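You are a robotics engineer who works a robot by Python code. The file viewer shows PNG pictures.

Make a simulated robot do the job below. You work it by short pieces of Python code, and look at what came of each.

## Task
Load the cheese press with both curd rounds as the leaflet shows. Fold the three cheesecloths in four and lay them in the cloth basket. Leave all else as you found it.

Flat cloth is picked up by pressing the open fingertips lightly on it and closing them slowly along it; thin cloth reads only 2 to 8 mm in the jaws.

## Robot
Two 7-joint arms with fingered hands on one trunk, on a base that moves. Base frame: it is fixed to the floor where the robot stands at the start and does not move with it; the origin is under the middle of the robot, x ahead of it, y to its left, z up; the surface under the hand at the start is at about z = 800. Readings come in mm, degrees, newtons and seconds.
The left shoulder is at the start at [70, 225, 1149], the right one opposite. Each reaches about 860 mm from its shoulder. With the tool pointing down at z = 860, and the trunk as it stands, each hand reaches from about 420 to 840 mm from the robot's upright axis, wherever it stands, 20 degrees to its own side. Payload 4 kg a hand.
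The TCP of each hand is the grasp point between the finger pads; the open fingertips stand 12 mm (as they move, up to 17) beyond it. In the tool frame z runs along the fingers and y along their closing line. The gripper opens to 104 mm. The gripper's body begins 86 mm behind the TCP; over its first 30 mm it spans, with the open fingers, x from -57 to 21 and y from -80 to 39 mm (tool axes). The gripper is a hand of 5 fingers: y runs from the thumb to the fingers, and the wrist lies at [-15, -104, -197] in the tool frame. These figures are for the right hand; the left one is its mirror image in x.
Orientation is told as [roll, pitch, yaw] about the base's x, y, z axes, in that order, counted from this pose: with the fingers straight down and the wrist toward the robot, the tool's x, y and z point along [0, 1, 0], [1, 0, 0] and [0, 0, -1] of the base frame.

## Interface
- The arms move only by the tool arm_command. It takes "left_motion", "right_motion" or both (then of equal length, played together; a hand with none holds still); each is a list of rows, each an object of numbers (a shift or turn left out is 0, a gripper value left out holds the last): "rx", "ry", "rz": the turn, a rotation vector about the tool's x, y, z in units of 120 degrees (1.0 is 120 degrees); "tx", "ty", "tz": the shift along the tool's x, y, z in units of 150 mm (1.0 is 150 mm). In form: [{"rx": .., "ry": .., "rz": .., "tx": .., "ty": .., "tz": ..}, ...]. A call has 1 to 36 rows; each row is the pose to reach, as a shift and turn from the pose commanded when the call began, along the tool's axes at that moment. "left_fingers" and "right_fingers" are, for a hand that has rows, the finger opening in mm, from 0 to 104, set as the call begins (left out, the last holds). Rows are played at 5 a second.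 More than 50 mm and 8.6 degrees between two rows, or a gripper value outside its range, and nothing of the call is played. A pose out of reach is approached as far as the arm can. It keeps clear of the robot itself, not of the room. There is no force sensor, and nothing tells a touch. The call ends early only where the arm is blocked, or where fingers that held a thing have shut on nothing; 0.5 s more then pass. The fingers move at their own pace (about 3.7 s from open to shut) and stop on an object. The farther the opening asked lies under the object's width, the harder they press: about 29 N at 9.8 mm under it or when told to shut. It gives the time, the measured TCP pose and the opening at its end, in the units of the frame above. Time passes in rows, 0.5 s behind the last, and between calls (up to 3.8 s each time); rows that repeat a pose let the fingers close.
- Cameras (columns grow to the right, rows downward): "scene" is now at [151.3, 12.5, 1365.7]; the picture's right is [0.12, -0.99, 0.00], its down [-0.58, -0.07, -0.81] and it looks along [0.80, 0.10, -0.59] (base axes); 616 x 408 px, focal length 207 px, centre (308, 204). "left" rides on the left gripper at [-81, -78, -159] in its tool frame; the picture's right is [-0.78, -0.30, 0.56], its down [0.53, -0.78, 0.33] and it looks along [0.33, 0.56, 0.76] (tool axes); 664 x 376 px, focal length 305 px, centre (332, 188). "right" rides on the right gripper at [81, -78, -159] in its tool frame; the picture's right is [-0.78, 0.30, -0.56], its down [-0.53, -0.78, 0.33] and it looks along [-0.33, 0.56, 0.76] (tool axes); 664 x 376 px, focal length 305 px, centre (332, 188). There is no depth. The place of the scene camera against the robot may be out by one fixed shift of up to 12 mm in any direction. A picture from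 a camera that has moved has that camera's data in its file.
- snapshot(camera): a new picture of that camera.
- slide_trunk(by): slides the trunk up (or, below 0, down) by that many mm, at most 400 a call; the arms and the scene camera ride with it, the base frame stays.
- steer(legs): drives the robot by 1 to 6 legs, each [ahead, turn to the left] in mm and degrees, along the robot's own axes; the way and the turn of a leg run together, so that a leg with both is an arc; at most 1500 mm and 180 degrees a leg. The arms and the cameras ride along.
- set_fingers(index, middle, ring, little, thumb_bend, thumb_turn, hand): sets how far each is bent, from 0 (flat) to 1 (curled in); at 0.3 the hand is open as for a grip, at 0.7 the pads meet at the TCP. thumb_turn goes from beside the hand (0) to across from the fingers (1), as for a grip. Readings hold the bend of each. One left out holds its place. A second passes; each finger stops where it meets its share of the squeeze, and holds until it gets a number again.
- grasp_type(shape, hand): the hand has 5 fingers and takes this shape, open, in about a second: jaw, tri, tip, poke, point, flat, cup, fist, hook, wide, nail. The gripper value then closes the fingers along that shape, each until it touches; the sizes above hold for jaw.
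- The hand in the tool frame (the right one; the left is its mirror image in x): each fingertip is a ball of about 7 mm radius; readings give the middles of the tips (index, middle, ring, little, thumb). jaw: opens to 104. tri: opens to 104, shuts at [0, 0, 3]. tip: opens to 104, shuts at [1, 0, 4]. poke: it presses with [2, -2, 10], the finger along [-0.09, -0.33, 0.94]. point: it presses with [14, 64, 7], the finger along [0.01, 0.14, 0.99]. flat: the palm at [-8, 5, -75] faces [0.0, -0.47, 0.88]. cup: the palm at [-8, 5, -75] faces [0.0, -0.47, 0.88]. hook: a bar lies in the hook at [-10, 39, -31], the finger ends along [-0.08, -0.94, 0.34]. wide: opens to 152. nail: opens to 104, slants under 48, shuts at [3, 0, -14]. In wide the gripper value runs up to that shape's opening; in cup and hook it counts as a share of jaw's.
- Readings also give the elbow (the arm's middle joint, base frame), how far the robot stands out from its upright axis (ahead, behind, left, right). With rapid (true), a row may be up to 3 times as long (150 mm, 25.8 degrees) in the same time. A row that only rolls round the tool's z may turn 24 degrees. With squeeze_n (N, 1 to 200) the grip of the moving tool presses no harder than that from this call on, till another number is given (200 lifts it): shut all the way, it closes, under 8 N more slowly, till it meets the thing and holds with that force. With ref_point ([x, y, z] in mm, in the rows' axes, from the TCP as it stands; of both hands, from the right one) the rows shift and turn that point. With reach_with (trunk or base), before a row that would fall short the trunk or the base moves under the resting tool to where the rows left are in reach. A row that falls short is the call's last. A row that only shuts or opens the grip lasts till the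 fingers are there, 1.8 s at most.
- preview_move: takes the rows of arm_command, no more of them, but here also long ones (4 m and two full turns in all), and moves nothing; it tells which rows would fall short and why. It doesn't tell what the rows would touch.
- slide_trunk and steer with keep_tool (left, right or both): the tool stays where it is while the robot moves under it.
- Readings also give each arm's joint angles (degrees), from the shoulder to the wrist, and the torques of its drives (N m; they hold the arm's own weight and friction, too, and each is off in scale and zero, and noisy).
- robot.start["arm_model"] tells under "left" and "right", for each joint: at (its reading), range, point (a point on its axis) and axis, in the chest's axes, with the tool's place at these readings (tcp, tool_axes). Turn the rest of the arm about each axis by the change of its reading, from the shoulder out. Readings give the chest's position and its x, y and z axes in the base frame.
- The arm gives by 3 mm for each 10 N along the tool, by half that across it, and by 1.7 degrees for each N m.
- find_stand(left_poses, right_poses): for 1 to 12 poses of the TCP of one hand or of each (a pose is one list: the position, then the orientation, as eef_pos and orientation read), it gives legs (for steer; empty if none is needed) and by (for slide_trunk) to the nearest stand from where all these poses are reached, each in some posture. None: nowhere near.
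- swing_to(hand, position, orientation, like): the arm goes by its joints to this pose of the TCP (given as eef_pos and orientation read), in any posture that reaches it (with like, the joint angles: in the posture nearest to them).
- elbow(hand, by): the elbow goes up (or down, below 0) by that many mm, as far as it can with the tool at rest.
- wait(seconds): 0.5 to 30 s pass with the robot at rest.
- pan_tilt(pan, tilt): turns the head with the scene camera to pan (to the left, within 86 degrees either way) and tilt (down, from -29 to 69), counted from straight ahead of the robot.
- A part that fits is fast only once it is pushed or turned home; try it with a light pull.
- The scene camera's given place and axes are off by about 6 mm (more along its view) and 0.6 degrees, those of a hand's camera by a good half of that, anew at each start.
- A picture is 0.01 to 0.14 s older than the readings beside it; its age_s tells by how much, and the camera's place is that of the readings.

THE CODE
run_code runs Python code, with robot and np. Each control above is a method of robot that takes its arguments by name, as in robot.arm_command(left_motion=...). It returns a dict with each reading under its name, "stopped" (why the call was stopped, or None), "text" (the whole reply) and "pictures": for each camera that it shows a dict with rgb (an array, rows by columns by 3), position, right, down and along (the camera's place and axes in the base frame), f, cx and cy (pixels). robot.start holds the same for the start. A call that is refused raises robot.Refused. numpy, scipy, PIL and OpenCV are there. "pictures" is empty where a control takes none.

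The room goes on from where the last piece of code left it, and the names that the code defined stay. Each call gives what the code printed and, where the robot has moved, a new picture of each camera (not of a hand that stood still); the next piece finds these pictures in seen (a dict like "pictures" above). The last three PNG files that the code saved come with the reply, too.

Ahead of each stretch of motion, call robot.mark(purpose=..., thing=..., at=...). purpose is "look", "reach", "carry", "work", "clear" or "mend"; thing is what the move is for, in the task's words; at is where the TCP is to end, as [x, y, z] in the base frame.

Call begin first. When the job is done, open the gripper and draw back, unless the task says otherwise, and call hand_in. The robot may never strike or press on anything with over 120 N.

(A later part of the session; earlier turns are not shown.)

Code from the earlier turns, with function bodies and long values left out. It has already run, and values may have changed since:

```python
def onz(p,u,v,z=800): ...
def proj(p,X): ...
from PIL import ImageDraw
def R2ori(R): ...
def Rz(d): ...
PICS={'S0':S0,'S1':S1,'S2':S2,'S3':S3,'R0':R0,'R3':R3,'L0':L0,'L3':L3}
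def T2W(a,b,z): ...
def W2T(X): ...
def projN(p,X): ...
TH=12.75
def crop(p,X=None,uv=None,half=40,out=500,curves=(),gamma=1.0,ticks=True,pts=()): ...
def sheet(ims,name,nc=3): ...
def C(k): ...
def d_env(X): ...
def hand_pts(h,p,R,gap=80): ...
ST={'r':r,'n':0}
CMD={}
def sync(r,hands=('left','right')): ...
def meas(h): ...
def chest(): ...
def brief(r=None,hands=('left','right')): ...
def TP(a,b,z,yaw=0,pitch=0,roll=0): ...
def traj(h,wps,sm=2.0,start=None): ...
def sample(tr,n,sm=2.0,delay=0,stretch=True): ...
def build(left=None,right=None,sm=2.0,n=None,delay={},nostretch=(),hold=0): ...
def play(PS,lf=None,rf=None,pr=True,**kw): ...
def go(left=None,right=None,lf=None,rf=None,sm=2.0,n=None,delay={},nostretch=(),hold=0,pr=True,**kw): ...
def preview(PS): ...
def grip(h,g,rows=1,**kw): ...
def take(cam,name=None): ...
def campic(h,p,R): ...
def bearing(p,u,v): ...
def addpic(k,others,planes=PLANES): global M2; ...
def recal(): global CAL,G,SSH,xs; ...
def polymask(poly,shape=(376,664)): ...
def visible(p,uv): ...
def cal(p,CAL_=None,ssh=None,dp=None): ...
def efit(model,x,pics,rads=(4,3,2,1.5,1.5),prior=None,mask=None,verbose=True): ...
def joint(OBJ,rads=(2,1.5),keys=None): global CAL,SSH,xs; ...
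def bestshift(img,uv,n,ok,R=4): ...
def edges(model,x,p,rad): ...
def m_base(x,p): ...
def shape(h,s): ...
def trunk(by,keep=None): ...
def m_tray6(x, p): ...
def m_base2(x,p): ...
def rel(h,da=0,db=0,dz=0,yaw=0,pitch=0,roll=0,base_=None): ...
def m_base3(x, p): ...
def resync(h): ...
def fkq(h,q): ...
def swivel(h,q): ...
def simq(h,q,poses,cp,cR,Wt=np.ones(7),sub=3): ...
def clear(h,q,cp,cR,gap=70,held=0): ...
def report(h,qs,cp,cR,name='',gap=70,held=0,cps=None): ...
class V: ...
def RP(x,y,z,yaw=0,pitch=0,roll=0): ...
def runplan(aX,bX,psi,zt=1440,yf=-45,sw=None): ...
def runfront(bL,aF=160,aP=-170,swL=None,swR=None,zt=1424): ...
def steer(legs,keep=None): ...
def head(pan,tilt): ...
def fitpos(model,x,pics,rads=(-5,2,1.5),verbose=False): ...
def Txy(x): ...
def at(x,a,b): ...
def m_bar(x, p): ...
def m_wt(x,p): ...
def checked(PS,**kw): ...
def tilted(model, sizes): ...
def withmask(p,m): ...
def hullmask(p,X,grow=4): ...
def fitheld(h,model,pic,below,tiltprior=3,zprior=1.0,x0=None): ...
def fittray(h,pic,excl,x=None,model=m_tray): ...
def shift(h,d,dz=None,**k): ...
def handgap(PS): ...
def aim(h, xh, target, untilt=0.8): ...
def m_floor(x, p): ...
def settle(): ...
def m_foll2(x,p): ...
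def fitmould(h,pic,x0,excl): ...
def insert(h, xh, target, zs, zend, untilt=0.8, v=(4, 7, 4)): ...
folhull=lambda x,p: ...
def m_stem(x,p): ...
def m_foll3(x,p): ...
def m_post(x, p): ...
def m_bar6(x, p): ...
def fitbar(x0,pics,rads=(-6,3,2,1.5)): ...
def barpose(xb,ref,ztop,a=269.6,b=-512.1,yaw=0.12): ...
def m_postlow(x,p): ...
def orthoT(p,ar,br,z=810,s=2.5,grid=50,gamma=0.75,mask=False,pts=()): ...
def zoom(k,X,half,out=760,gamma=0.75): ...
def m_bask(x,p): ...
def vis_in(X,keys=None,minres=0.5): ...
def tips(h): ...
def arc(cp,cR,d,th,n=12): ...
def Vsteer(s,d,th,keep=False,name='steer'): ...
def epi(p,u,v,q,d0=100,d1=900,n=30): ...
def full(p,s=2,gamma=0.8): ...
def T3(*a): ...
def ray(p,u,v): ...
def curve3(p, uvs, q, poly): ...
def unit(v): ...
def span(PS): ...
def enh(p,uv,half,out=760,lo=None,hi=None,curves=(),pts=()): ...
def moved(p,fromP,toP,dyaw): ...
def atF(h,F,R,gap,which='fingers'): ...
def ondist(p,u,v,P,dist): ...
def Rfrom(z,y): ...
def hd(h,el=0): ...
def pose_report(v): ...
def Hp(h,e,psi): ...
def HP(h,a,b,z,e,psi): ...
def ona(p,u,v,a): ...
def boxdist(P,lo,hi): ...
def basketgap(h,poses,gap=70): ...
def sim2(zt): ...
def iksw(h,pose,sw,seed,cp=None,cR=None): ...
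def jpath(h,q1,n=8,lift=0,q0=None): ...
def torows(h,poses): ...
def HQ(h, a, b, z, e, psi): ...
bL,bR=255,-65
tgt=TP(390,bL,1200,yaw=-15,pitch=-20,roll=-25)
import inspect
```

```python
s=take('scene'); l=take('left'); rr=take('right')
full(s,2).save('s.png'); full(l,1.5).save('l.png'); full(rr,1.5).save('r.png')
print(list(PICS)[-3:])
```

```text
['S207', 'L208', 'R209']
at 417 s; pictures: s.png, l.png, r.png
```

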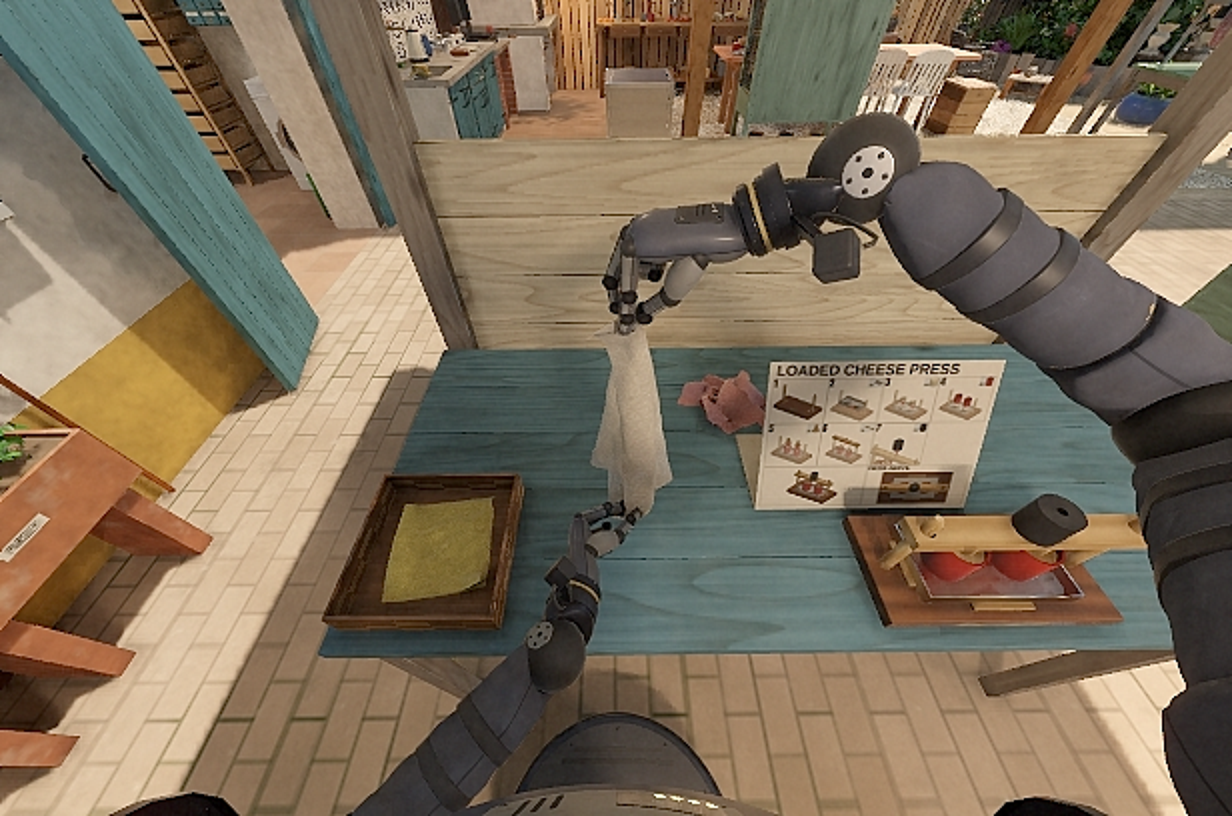

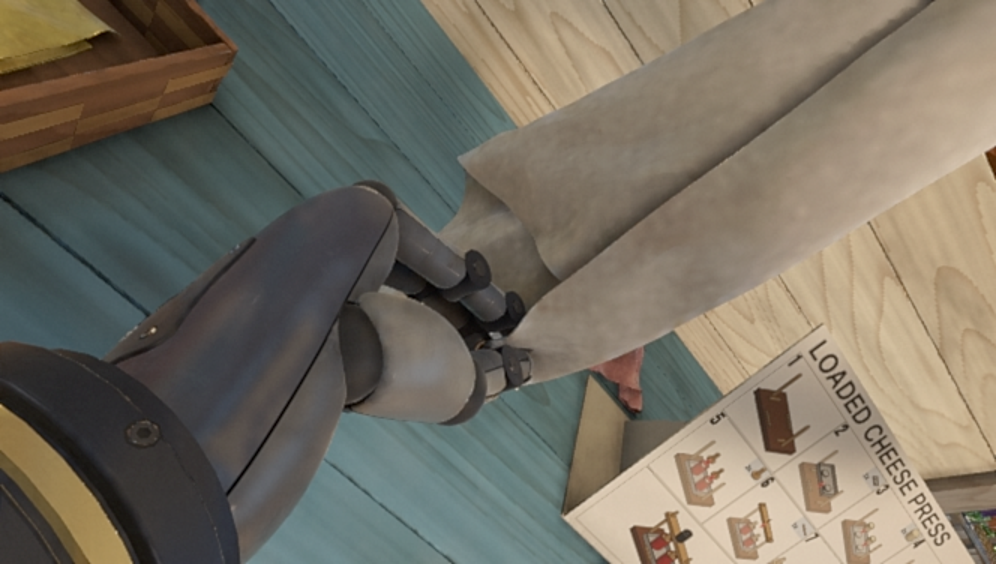

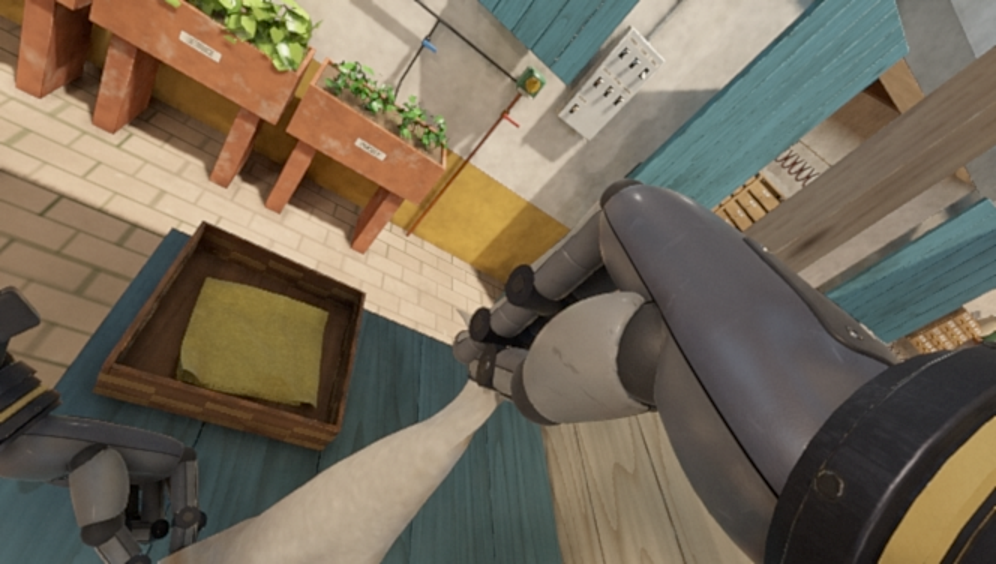

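```python
sp=(22,6.5)
Lw=[TP(345,190,1050,yaw=-10,pitch=-10,roll=-80)+sp,TP(380,240,1150,yaw=-35,pitch=-35,roll=-35)+sp,TP(390,255,1200,yaw=-15,pitch=-20,roll=-25)+sp]
Rw=[TP(365,20,1280,yaw=45,pitch=-12,roll=25)+sp,HQ('right',390,-65,1174,35,25)+sp]
PS=build(left=Lw,right=Rw)
print(len(PS['left']),span(PS),handgap(PS))
cp,cR=chest()
for h,v in PS.items():
    qs=simq(h,ST['r'][h+'_joint angles'],v,cp,cR,sub=2); report(h,qs,cp,cR,h)
    print(np.round(qs[::3]).astype(int))
print(robot.preview_move(**{h+'_motion':torows(h,v[:36]) for h,v in PS.items()})['text'])
```

```text
23 [319. 311. 301. 294. 288. 285. 285. 285. 284. 279. 273. 269. 267. 267.
 270. 274. 280. 287. 294. 302. 311. 318. 321.] 205.86426476681194
left         arm leaf 466 post 526 | hand leaf 303 post 407 wall 503 | marg 21 J4 | L 343-470 | sw 4..73 end 69 [ 45  58 -45 122  54 -46  49]
[[-11  14 -42 107 124  29 -25]
 [ -3  28 -41 107 132  13 -23]
 [  4  35 -36 100 133 -13 -22]
 [ 13  38 -34  93 134 -33 -26]
 [ 19  44 -35  98 127 -33 -28]
 [ 26  50 -35 103 119 -34 -30]
 [ 39  60 -48 113  91 -24   4]
 [ 45  59 -46 122  55 -44  47]]
right        arm leaf 313 post 283 | hand leaf 150 post 268 wall 505 | marg 31 J4 | L 388-420 | sw 70..86 end 86 [ 68  69 -74 113  82 -40  84]
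[[ 79  41 -62 107 106 -56 -18]
 [ 78  47 -62 107 106 -56  -8]
 [ 78  52 -64 106 107 -56   3]
 [ 76  56 -65 107 105 -53  16]
 [ 74  61 -68 109 101 -47  30]
 [ 72  64 -70 111  95 -43  47]
 [ 70  67 -72 112  88 -41  65]
 [ 68  69 -74 113  82 -40  82]]
every row is in reach
left fingertips at the last pose, as now bent (base frame): [[327.0, 325.0, 1202.0], [331.0, 341.0, 1195.0], [303.0, 384.0, 1242.0], [303.0, 397.0, 1242.0], [320.0, 333.0, 1196.0]]
right fingertips at the last pose, as now bent (base frame): [[396.0, 30.0, 1178.0], [392.0, 19.0, 1162.0], [394.0, -45.0, 1193.0], [391.0, -56.0, 1188.0], [390.0, 24.0, 1172.0]]
at 417 s; pictures: scene
```

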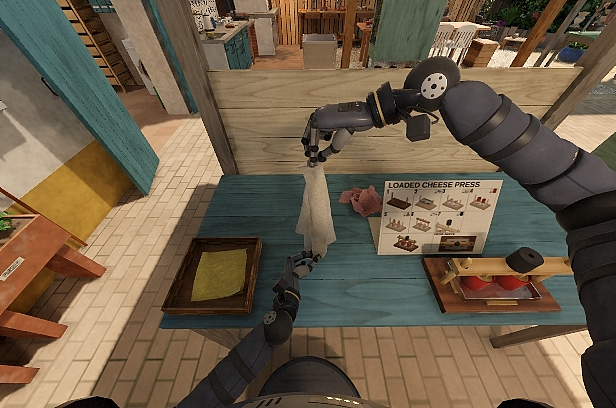

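```python
robot.mark(purpose='work',thing='white cheesecloth: spread it between both hands',at=[float(x) for x in T2W(390,255,1200)])
r_=play(PS)
```

```text
t 422.5 chest [-171.5, 89.4, 1369.9] hd 12.14
left T [ 390.5  255.  1200.2] oriT [-25.1 -20.2 -14.7] err [0.5 0.  0.2] gap 0.0 q [ 46  58 -46 122  53 -46  50] elbT [  70  622 1252]
right T [ 390.2  -65.  1172.9] oriT [ 52.3  20.  -15. ] err [ 0.2 -0.  -1.1] gap 0.0 q [ 68  69 -74 113  81 -40  84] elbT [  46 -403 1323]
at 423 s; pictures: scene, right, left
```

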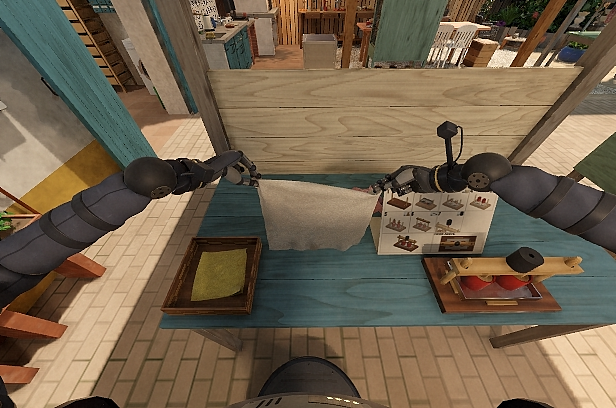

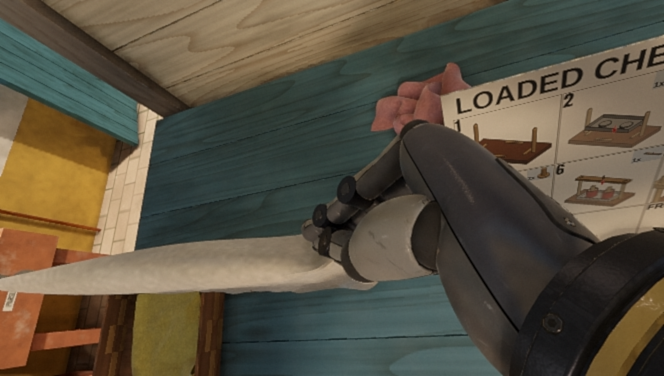

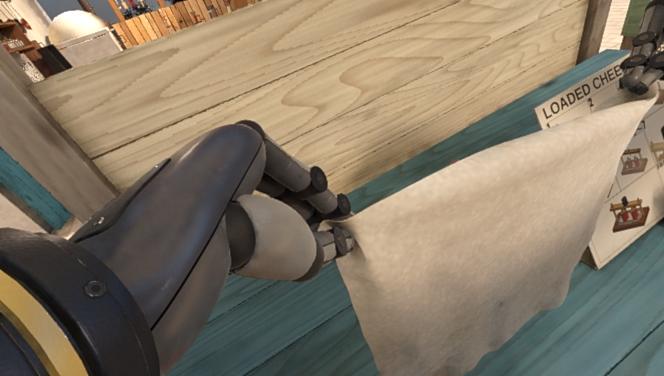

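```python
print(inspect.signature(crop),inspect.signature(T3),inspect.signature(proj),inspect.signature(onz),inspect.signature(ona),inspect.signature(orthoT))
s=take('scene','S102'); l=take('left','L102'); rr=take('right','R102')
im=full(s,5,0.9).crop((220*5,140*5,420*5,280*5)); im.save('s.png'); full(l,2).save('l.png'); full(rr,2).save('r.png')
```

```text
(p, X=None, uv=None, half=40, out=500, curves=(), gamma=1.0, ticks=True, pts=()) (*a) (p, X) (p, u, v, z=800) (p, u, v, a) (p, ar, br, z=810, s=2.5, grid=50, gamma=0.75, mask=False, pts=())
at 423 s; pictures: s.png, l.png, r.png
```

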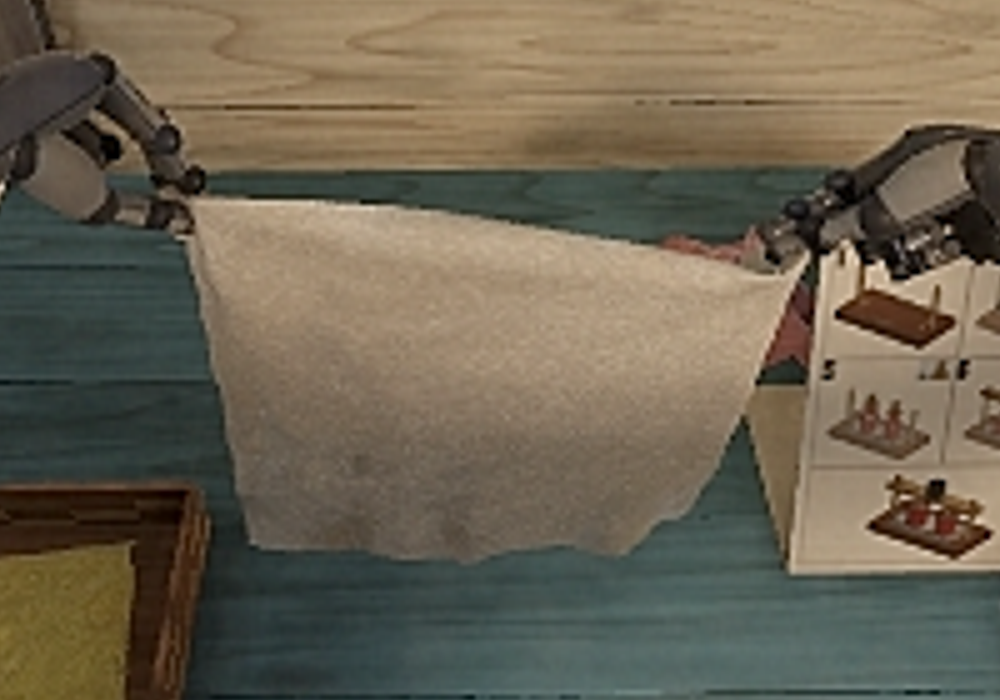

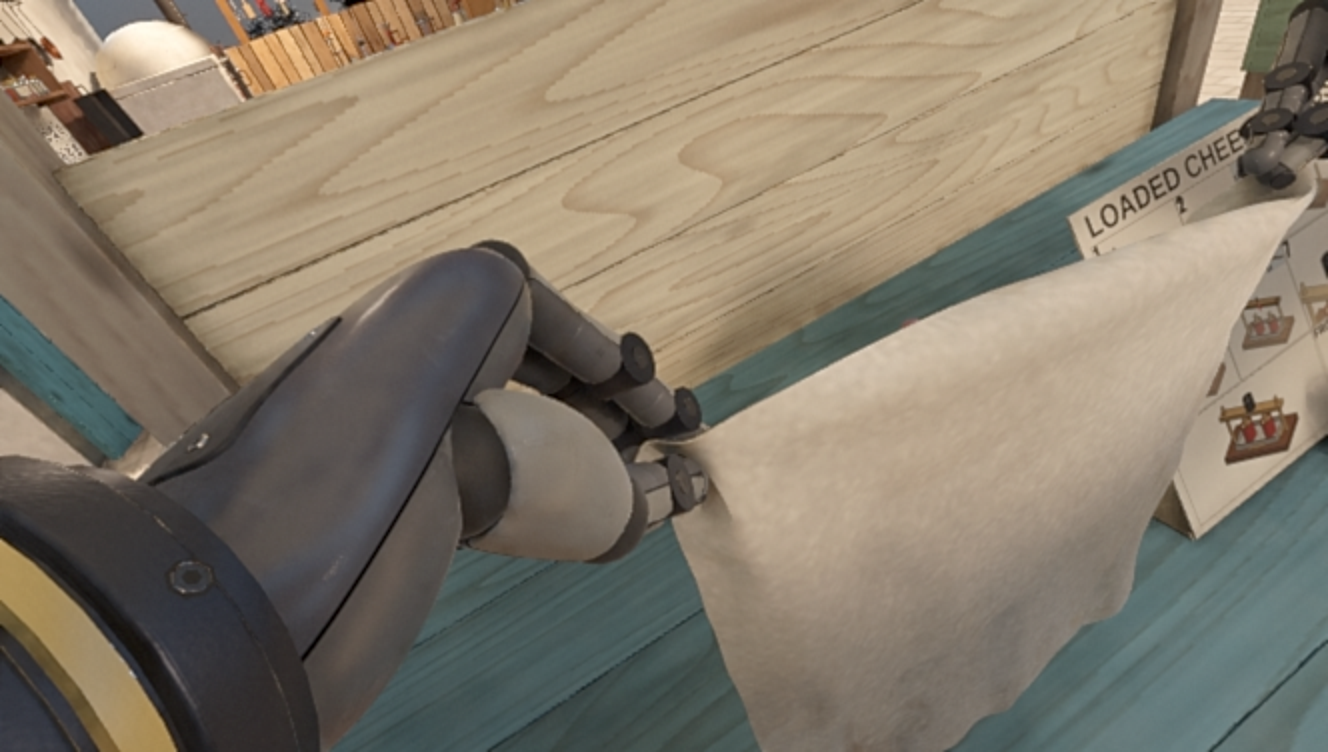

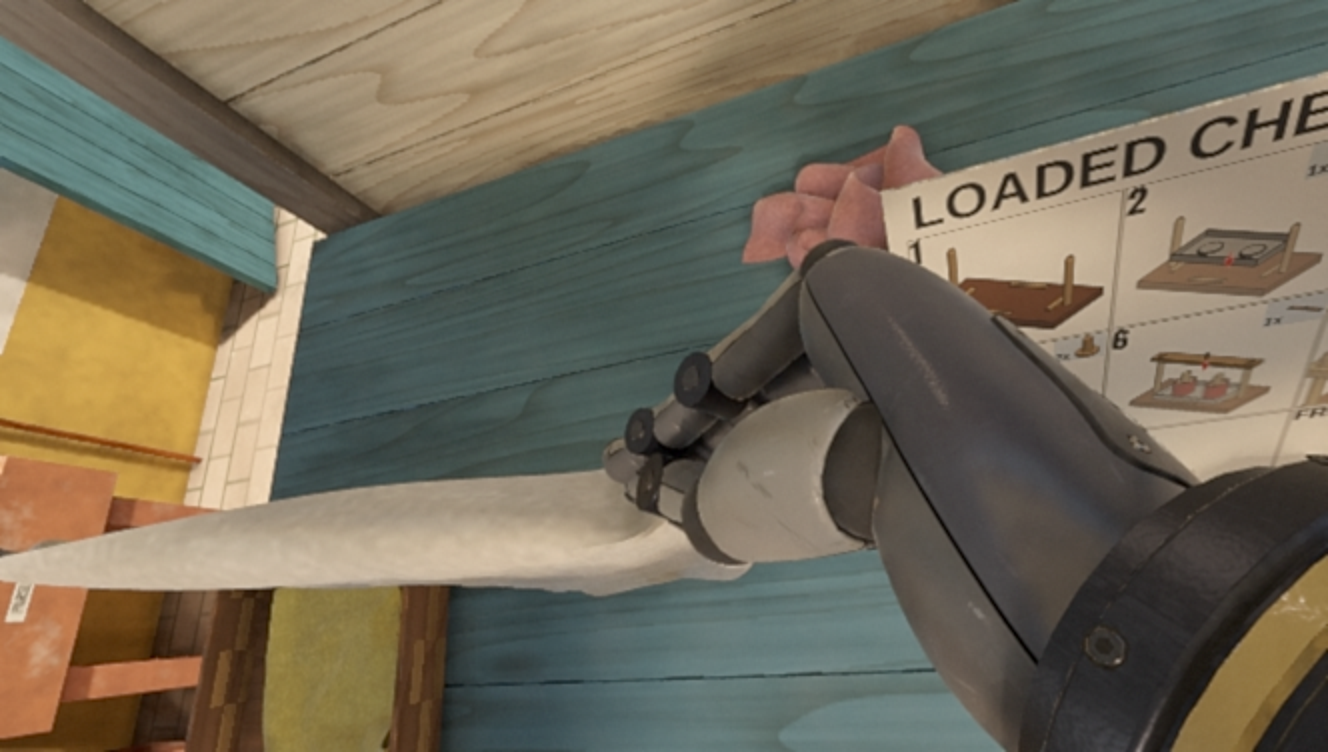

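```python
l=C('L102'); rr=C('R102'); s=C('S102')
full(l,8,0.7).crop((540*8,20*8,664*8,160*8)).save('l.png')
full(rr,6,0.7).crop((250*6,190*6,420*6,320*6)).save('r.png')
full(s,14,0.7).crop((345*14,160*14,410*14,215*14)).save('s.png')
```

```text
at 423 s; pictures: l.png, r.png, s.png
```

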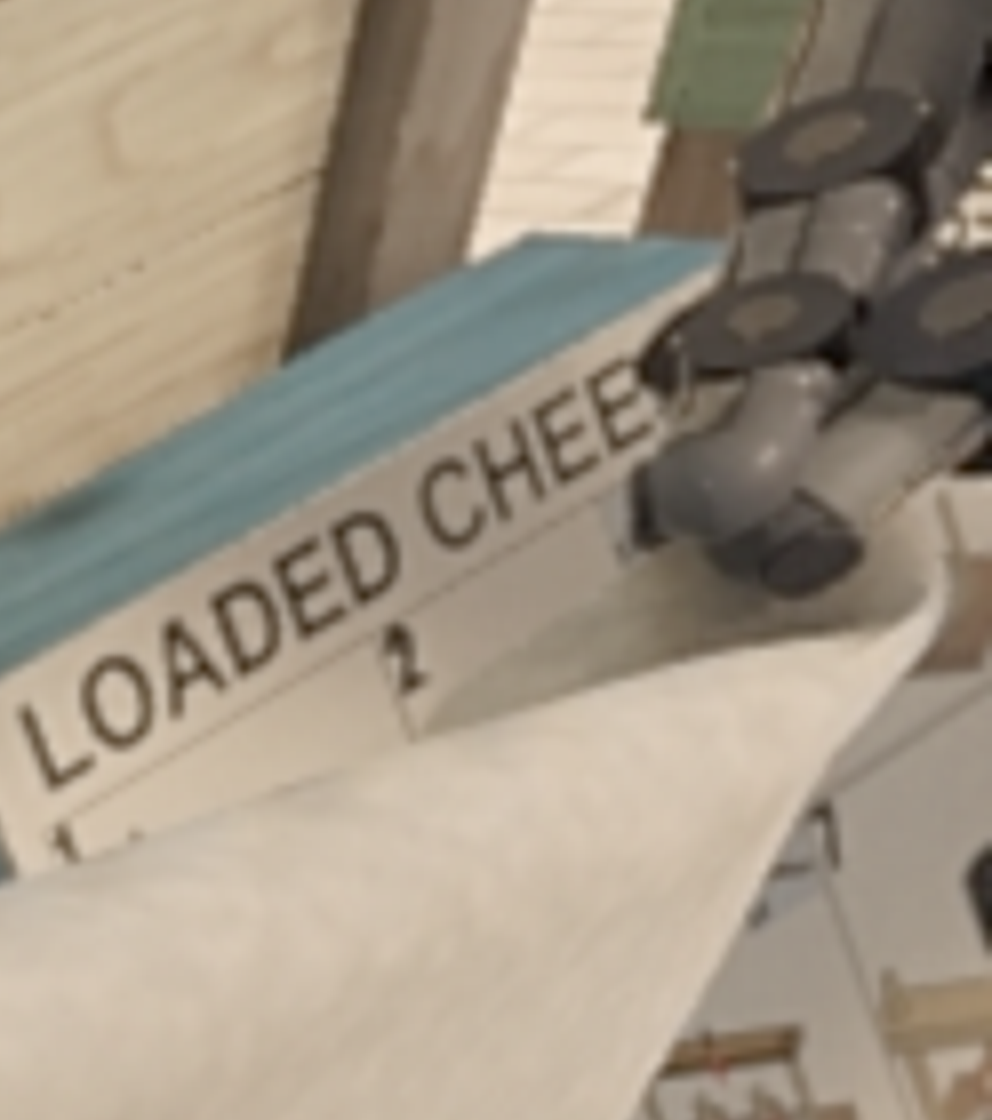

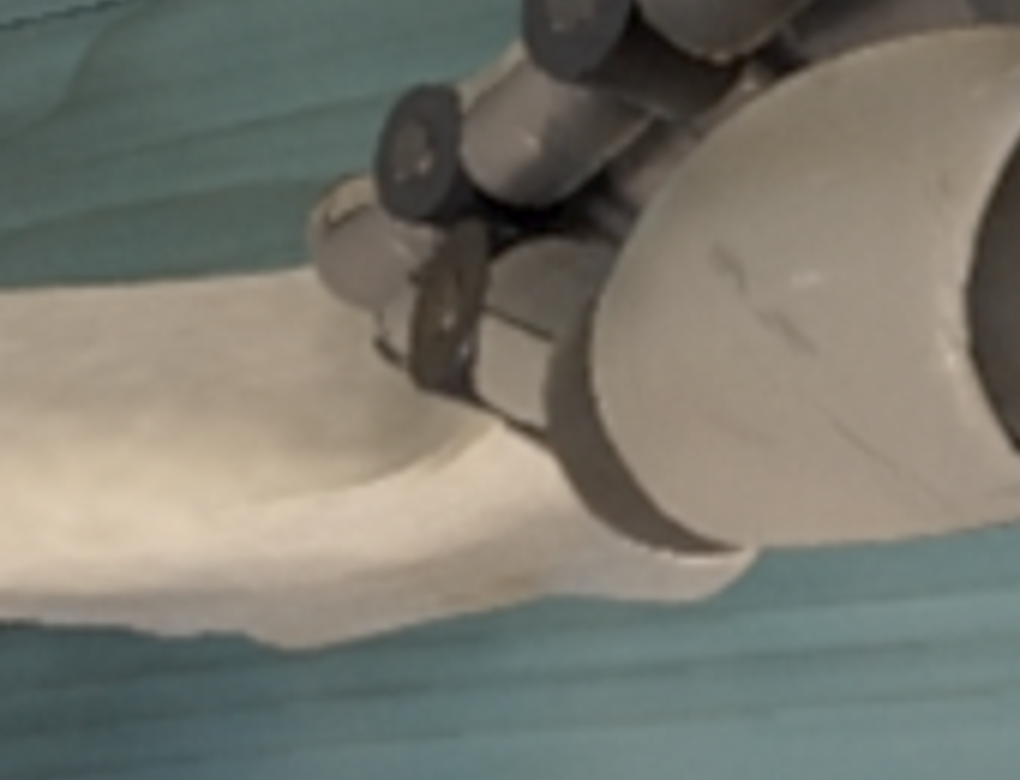

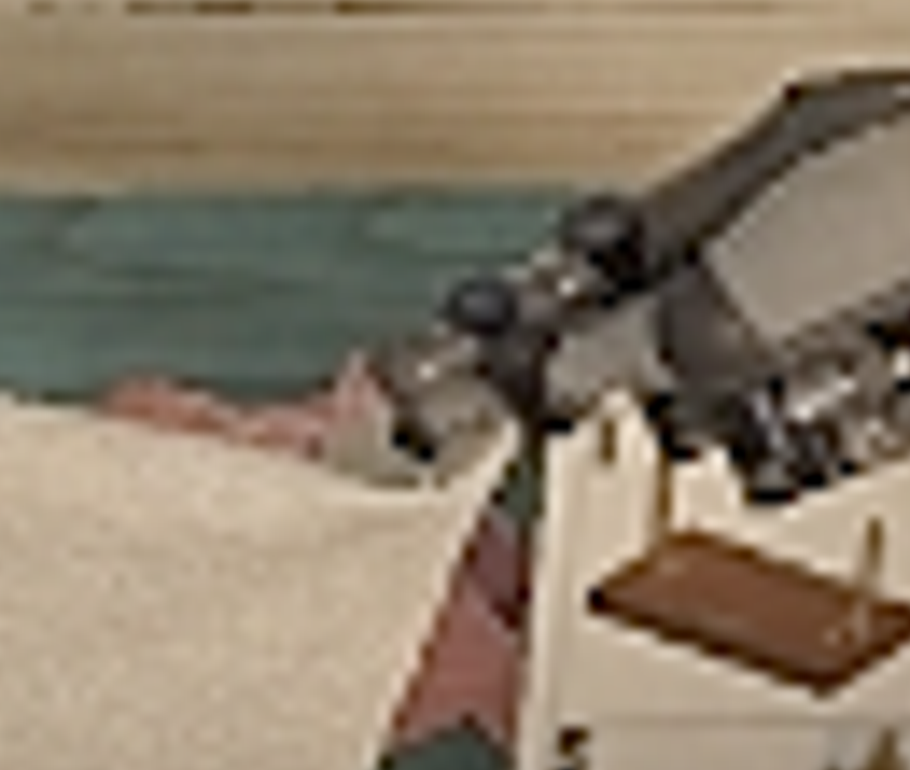

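```python
print('hem L on a=390',ona(s,269.6,249,390).round(), 'a=400',ona(s,269.6,249,400).round())
print('hem R',T3((s,358,242.4),(l,562.5,305)),T3((s,358,242.4),(rr,375,283.5)),T3((l,562.5,305),(rr,375,283.5)))
print('hem R2',T3((s,345.5,251),(rr,299,298)))
for p in (l,rr,s): print(W2T(p['position']).round())
# top edge near right hand
print('left tip',proj(l,CMD['left'][0]),proj(l,CMD['right'][0]),proj(rr,CMD['left'][0]),proj(rr,CMD['right'][0]))
cur=curve3 if False else None
```

```text
hem L on a=390 [390. 268. 861.] a=400 [400. 272. 843.]
hem R (array([395.43, -54.88, 850.45]), np.float64(19.7)) (array([368.72, -45.1 , 947.2 ]), np.float64(4.4)) (array([375.2 , -20.56, 860.88]), np.float64(2.6))
hem R2 (array([336.05,  22.89, 993.13]), np.float64(21.4))
[ 256.  288. 1339.]
[ 349. -134. 1352.]
[ -10.  120. 1561.]
left tip [337.88 237.51] [638.66  82.48] [-19.03 279.8 ] [326.69 237.16]
at 423 s; pictures: none, as the robot has not moved
```

```python
pts=[(358,242.4),(351,244.5),(345.5,251),(313,252)]
for u,v in pts: print((u,v),ona(s,u,v,390).round(),ona(s,u,v,420).round())
cur=[epi(s,u,v,l,600,900) for u,v in pts]
a_=crop(l,uv=(540,270),half=110,out=800,curves=cur,gamma=0.7)
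b_=crop(rr,uv=(340,280),half=80,out=800,curves=cur,gamma=0.7)
sheet([a_,b_],'a.png',2)
cur=[epi(l,562.5,305,s,400,800),epi(l,545,312,s,400,800),epi(l,568,280,s,400,800)]
crop(s,uv=(345,230),half=40,out=800,curves=cur,gamma=0.7).save('b.png')
```

```text
(358, 242.4) [390. -62. 903.] [420. -75. 854.]
(351, 244.5) [390. -38. 889.] [420. -50. 839.]
(345.5, 251) [390. -24. 841.] [420. -35. 787.]
(313, 252) [390. 102. 835.] [420. 101. 781.]
at 423 s; pictures: a.png, b.png
```

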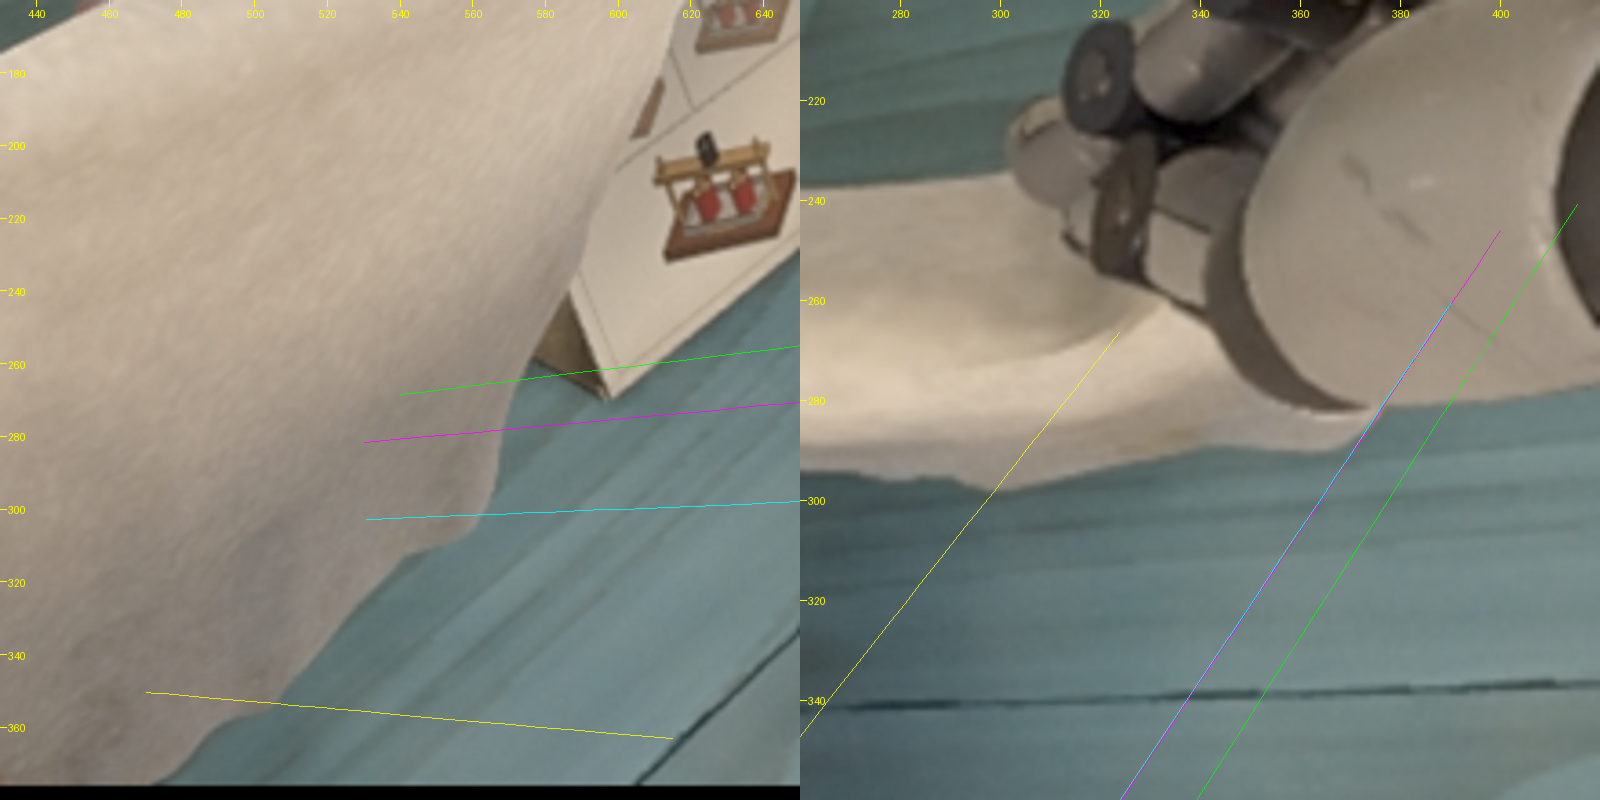

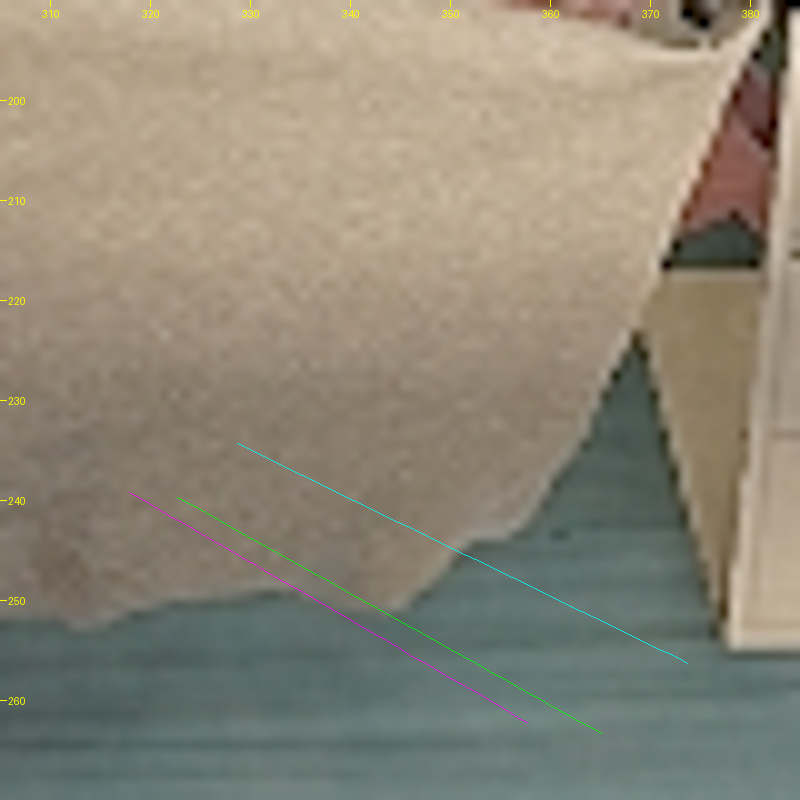

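```python
poly=[(310,234),(301.7,234.7),(250,238),(200,241.5),(150,247),(100,257),(50,268),(0,277)]
curve3(l,[(621.3,89.4),(606,99),(592.5,111.3),(540,130),(500,145),(450,165),(400,191),(360,211)],rr,poly)
print(T3((s,358,242.4),(l,575,261)))
print([np.round(W2T(t)) for t in np.array(ST['r']['right_fingertips'])])
print([np.round(W2T(t)) for t in np.array(ST['r']['left_fingertips'])])
```

```text
(621.3, 89.4) [ 394.1  -47.6 1173.6] 0.12
(606, 99) [ 395.9  -30.  1171.2] 0.19
(592.5, 111.3) [ 398.6  -18.8 1163. ] 0.23
(540, 130) [ 400.1   52.3 1176.8] 0.23
(500, 145) [ 396.3  105.2 1190.2] 0.22
(450, 165) [ 389.3  162.5 1206. ] 0.37
(400, 191) [ 388.5  205.7 1209.4] 1.46
(360, 211) [ 398.2  232.4 1202.5] 10.61
(array([389.04, -61.42, 908.8 ]), np.float64(1.6))
[array([ 9., -3.,  3.]), array([-11.,   4.,   5.]), array([-26.,   1., -65.]), array([-38.,   2., -70.]), array([-1., -3.,  2.])]
[array([-8.,  7.,  4.]), array([9., 1., 3.]), array([ 24.,  -9., -66.]), array([ 35., -14., -71.]), array([-1., -3.,  3.])]
at 423 s; pictures: none, as the robot has not moved
```

```python
print([k for k in PICS][-25:])
ims=[]
for k in [k for k in PICS][-25:]:
    p=C(k); X=p['tcp']['right'][0]; uv=proj(p,X)
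    zz=(X-np.array(p['position']))@np.array(p['along'])
    if zz>0 and 0<uv[0]<p['rgb'].shape[1] and 0<uv[1]<p['rgb'].shape[0]:
        R=p['tcp']['right'][1]
        im=crop(p,X=X,half=int(75*p['f']/zz),out=400,gamma=0.7,curves=[[X,X+30*R[:,0]],[X,X+30*R[:,1]],[X,X+30*R[:,2]]])
        ImageDraw.Draw(im).text((150,380),k,fill=(255,0,0)); ims.append(im)
print(len(ims)); sheet(ims[-16:],'a.png',4)
```

```text
['S92', 'L92', 'R92', 'S93', 'R93', 'R94', 'R95', 'R96', 'L96', 'S97', 'L97', 'R97', 'S98', 'L98', 'R98', 'S99', 'L99', 'L100', 'L101', 'S207', 'L208', 'R209', 'S102', 'L102', 'R102']
20
at 423 s; pictures: a.png
```

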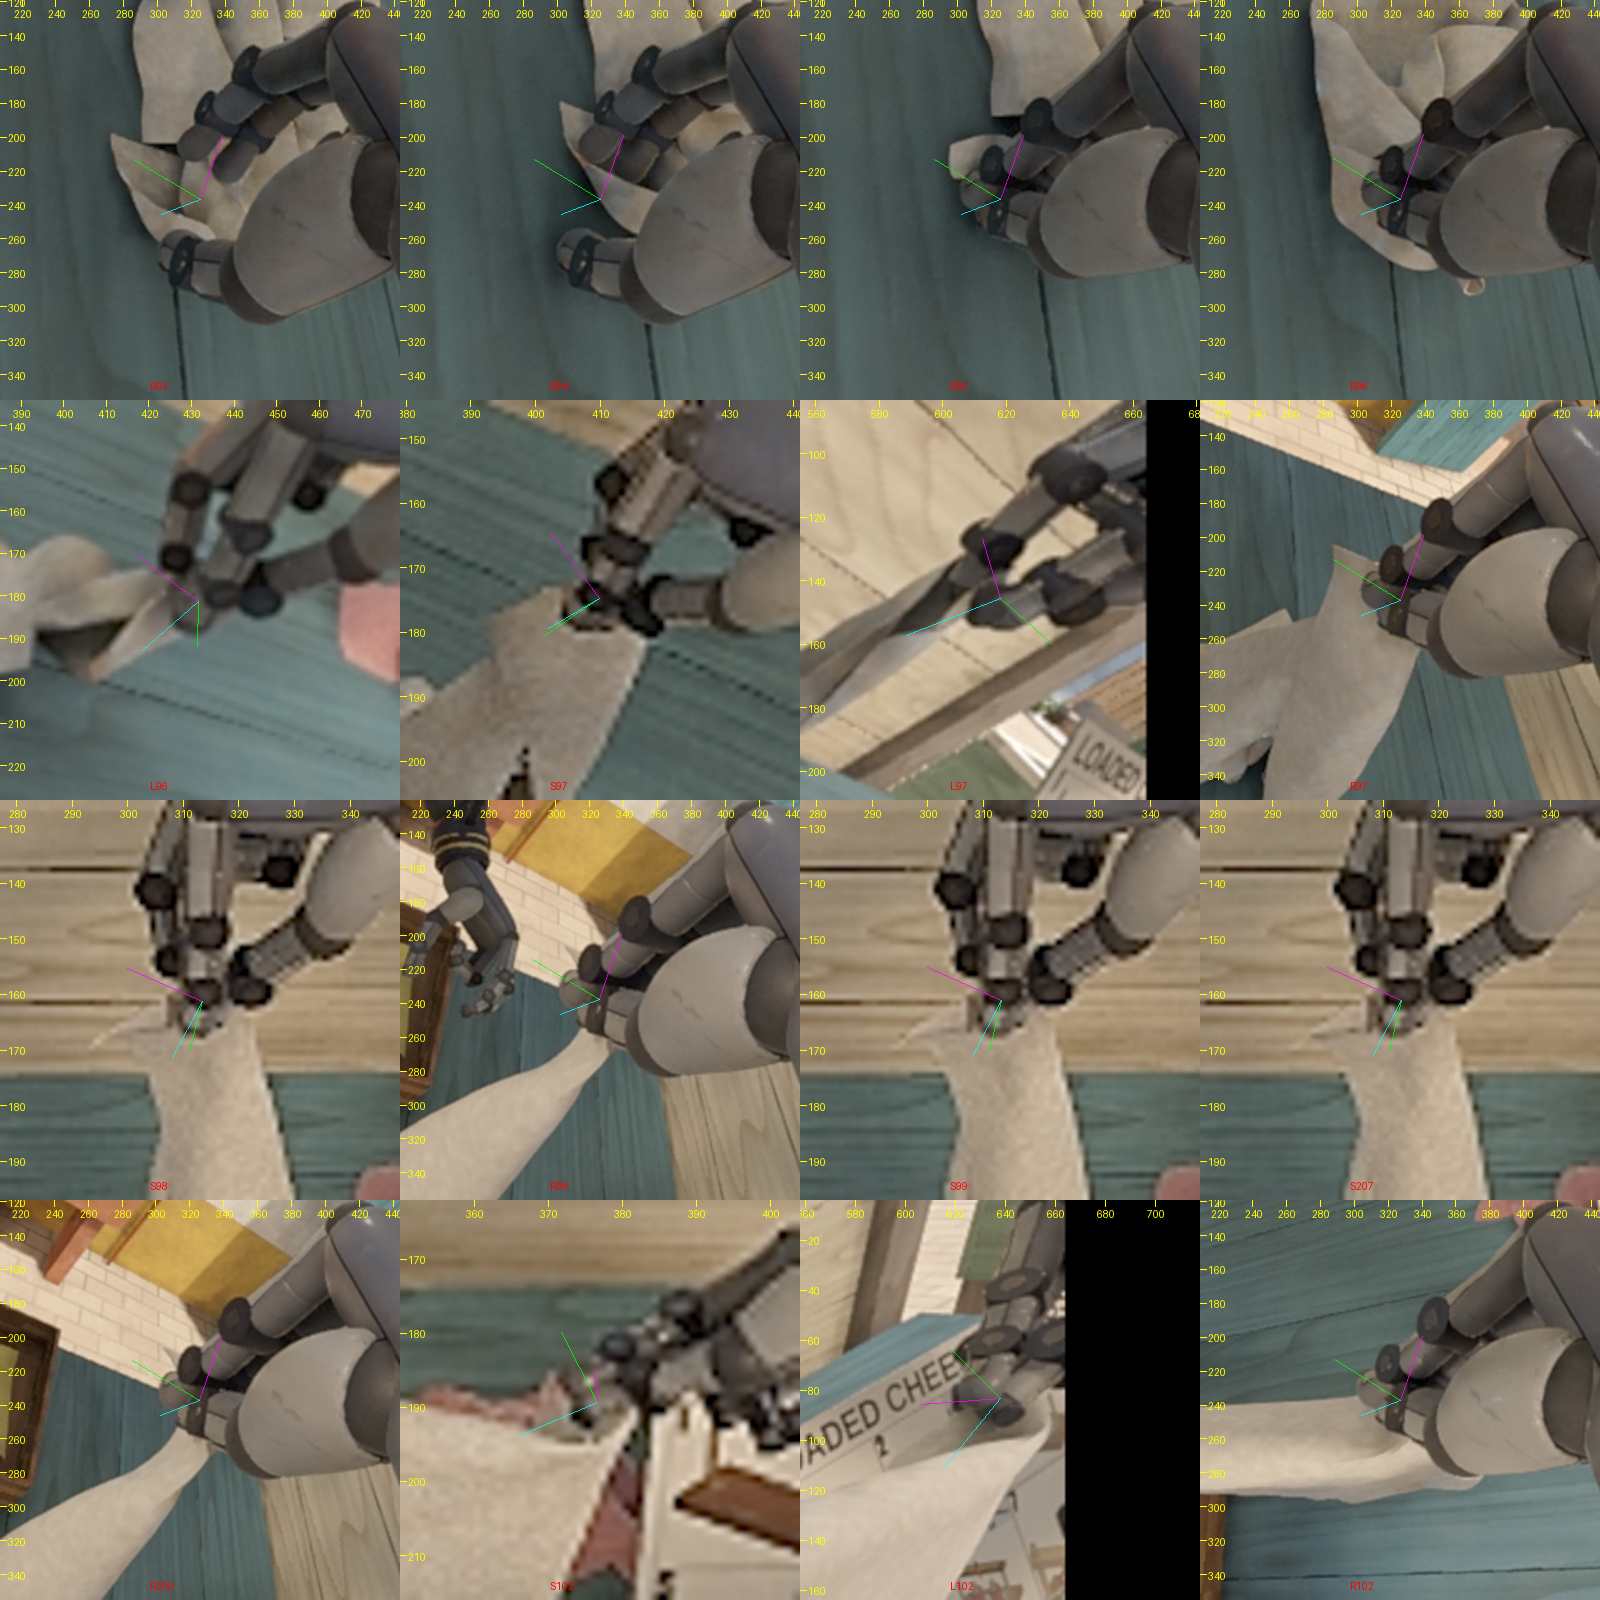

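```python
def vl(a,b,z0=850,z1=1170): return [T2W(a,b,z) for z in np.linspace(z0,z1,5)]
cur=[vl(375,-75),vl(375,-21),vl(400,-50),vl(350,-50)]
a_=crop(l,uv=(570,200),half=130,out=900,curves=cur,gamma=0.8)
b_=crop(s,uv=(355,220),half=45,out=900,curves=cur,gamma=0.8)
sheet([a_,b_],'a.png',2)
crop(rr,uv=(360,270),half=80,out=800,curves=cur,gamma=0.7).save('b.png')
polyL=[(657,92),(650,108),(630,140),(612,180),(598,212),(587,240),(575,262),(568,280),(566,295),(562,304),(540,313),(520,333),(503,355)]
curve3(s,[(380,194),(375,207),(371,217),(368,224),(364,232),(361,237),(358,242.4),(352,244),(349,247.5),(345.5,251)],l,polyL) if False else None
def curve3b(p,uvs,q,poly,d0=400,d1=950):
    poly=np.array(poly,float); P=np.vstack([np.linspace(poly[i],poly[i+1],40) for i in range(len(poly)-1)]); out=[]
    for u,v in uvs:
        o,d=ray(p,u,v); Xs=o+np.linspace(d0,d1,1201)[:,None]*d; U=projN(q,Xs)
        dd=np.linalg.norm(U[:,None]-P[None],axis=2).min(1); i=dd.argmin(); out.append(W2T(Xs[i])); print((u,v),np.round(W2T(Xs[i]),1),round(dd[i],2))
    return np.array(out)
curve3b(s,[(380,194),(375,207),(371,217),(368,224),(364,232),(361,237),(358,242.4),(352,244),(349,247.5),(345.5,251)],l,polyL)
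```

```text
(380, 194) [ 378.7  -72.8 1166.3] 2.6
(375, 207) [ 384.8  -74.9 1106.4] 0.16
(371, 217) [ 386.8  -74.6 1056.9] 0.27
(368, 224) [ 388.   -73.5 1019. ] 0.28
(364, 232) [388.  -69.5 973.4] 0.19
(361, 237) [387.7 -65.  942.8] 0.25
(358, 242.4) [390.3 -61.8 902.9] 0.12
(352, 244) [381.7 -38.  906.4] 0.2
(349, 247.5) [376.2 -28.6 891.2] 0.15
(345.5, 251) [371.  -17.2 875.1] 0.12
at 423 s; pictures: a.png, b.png
```

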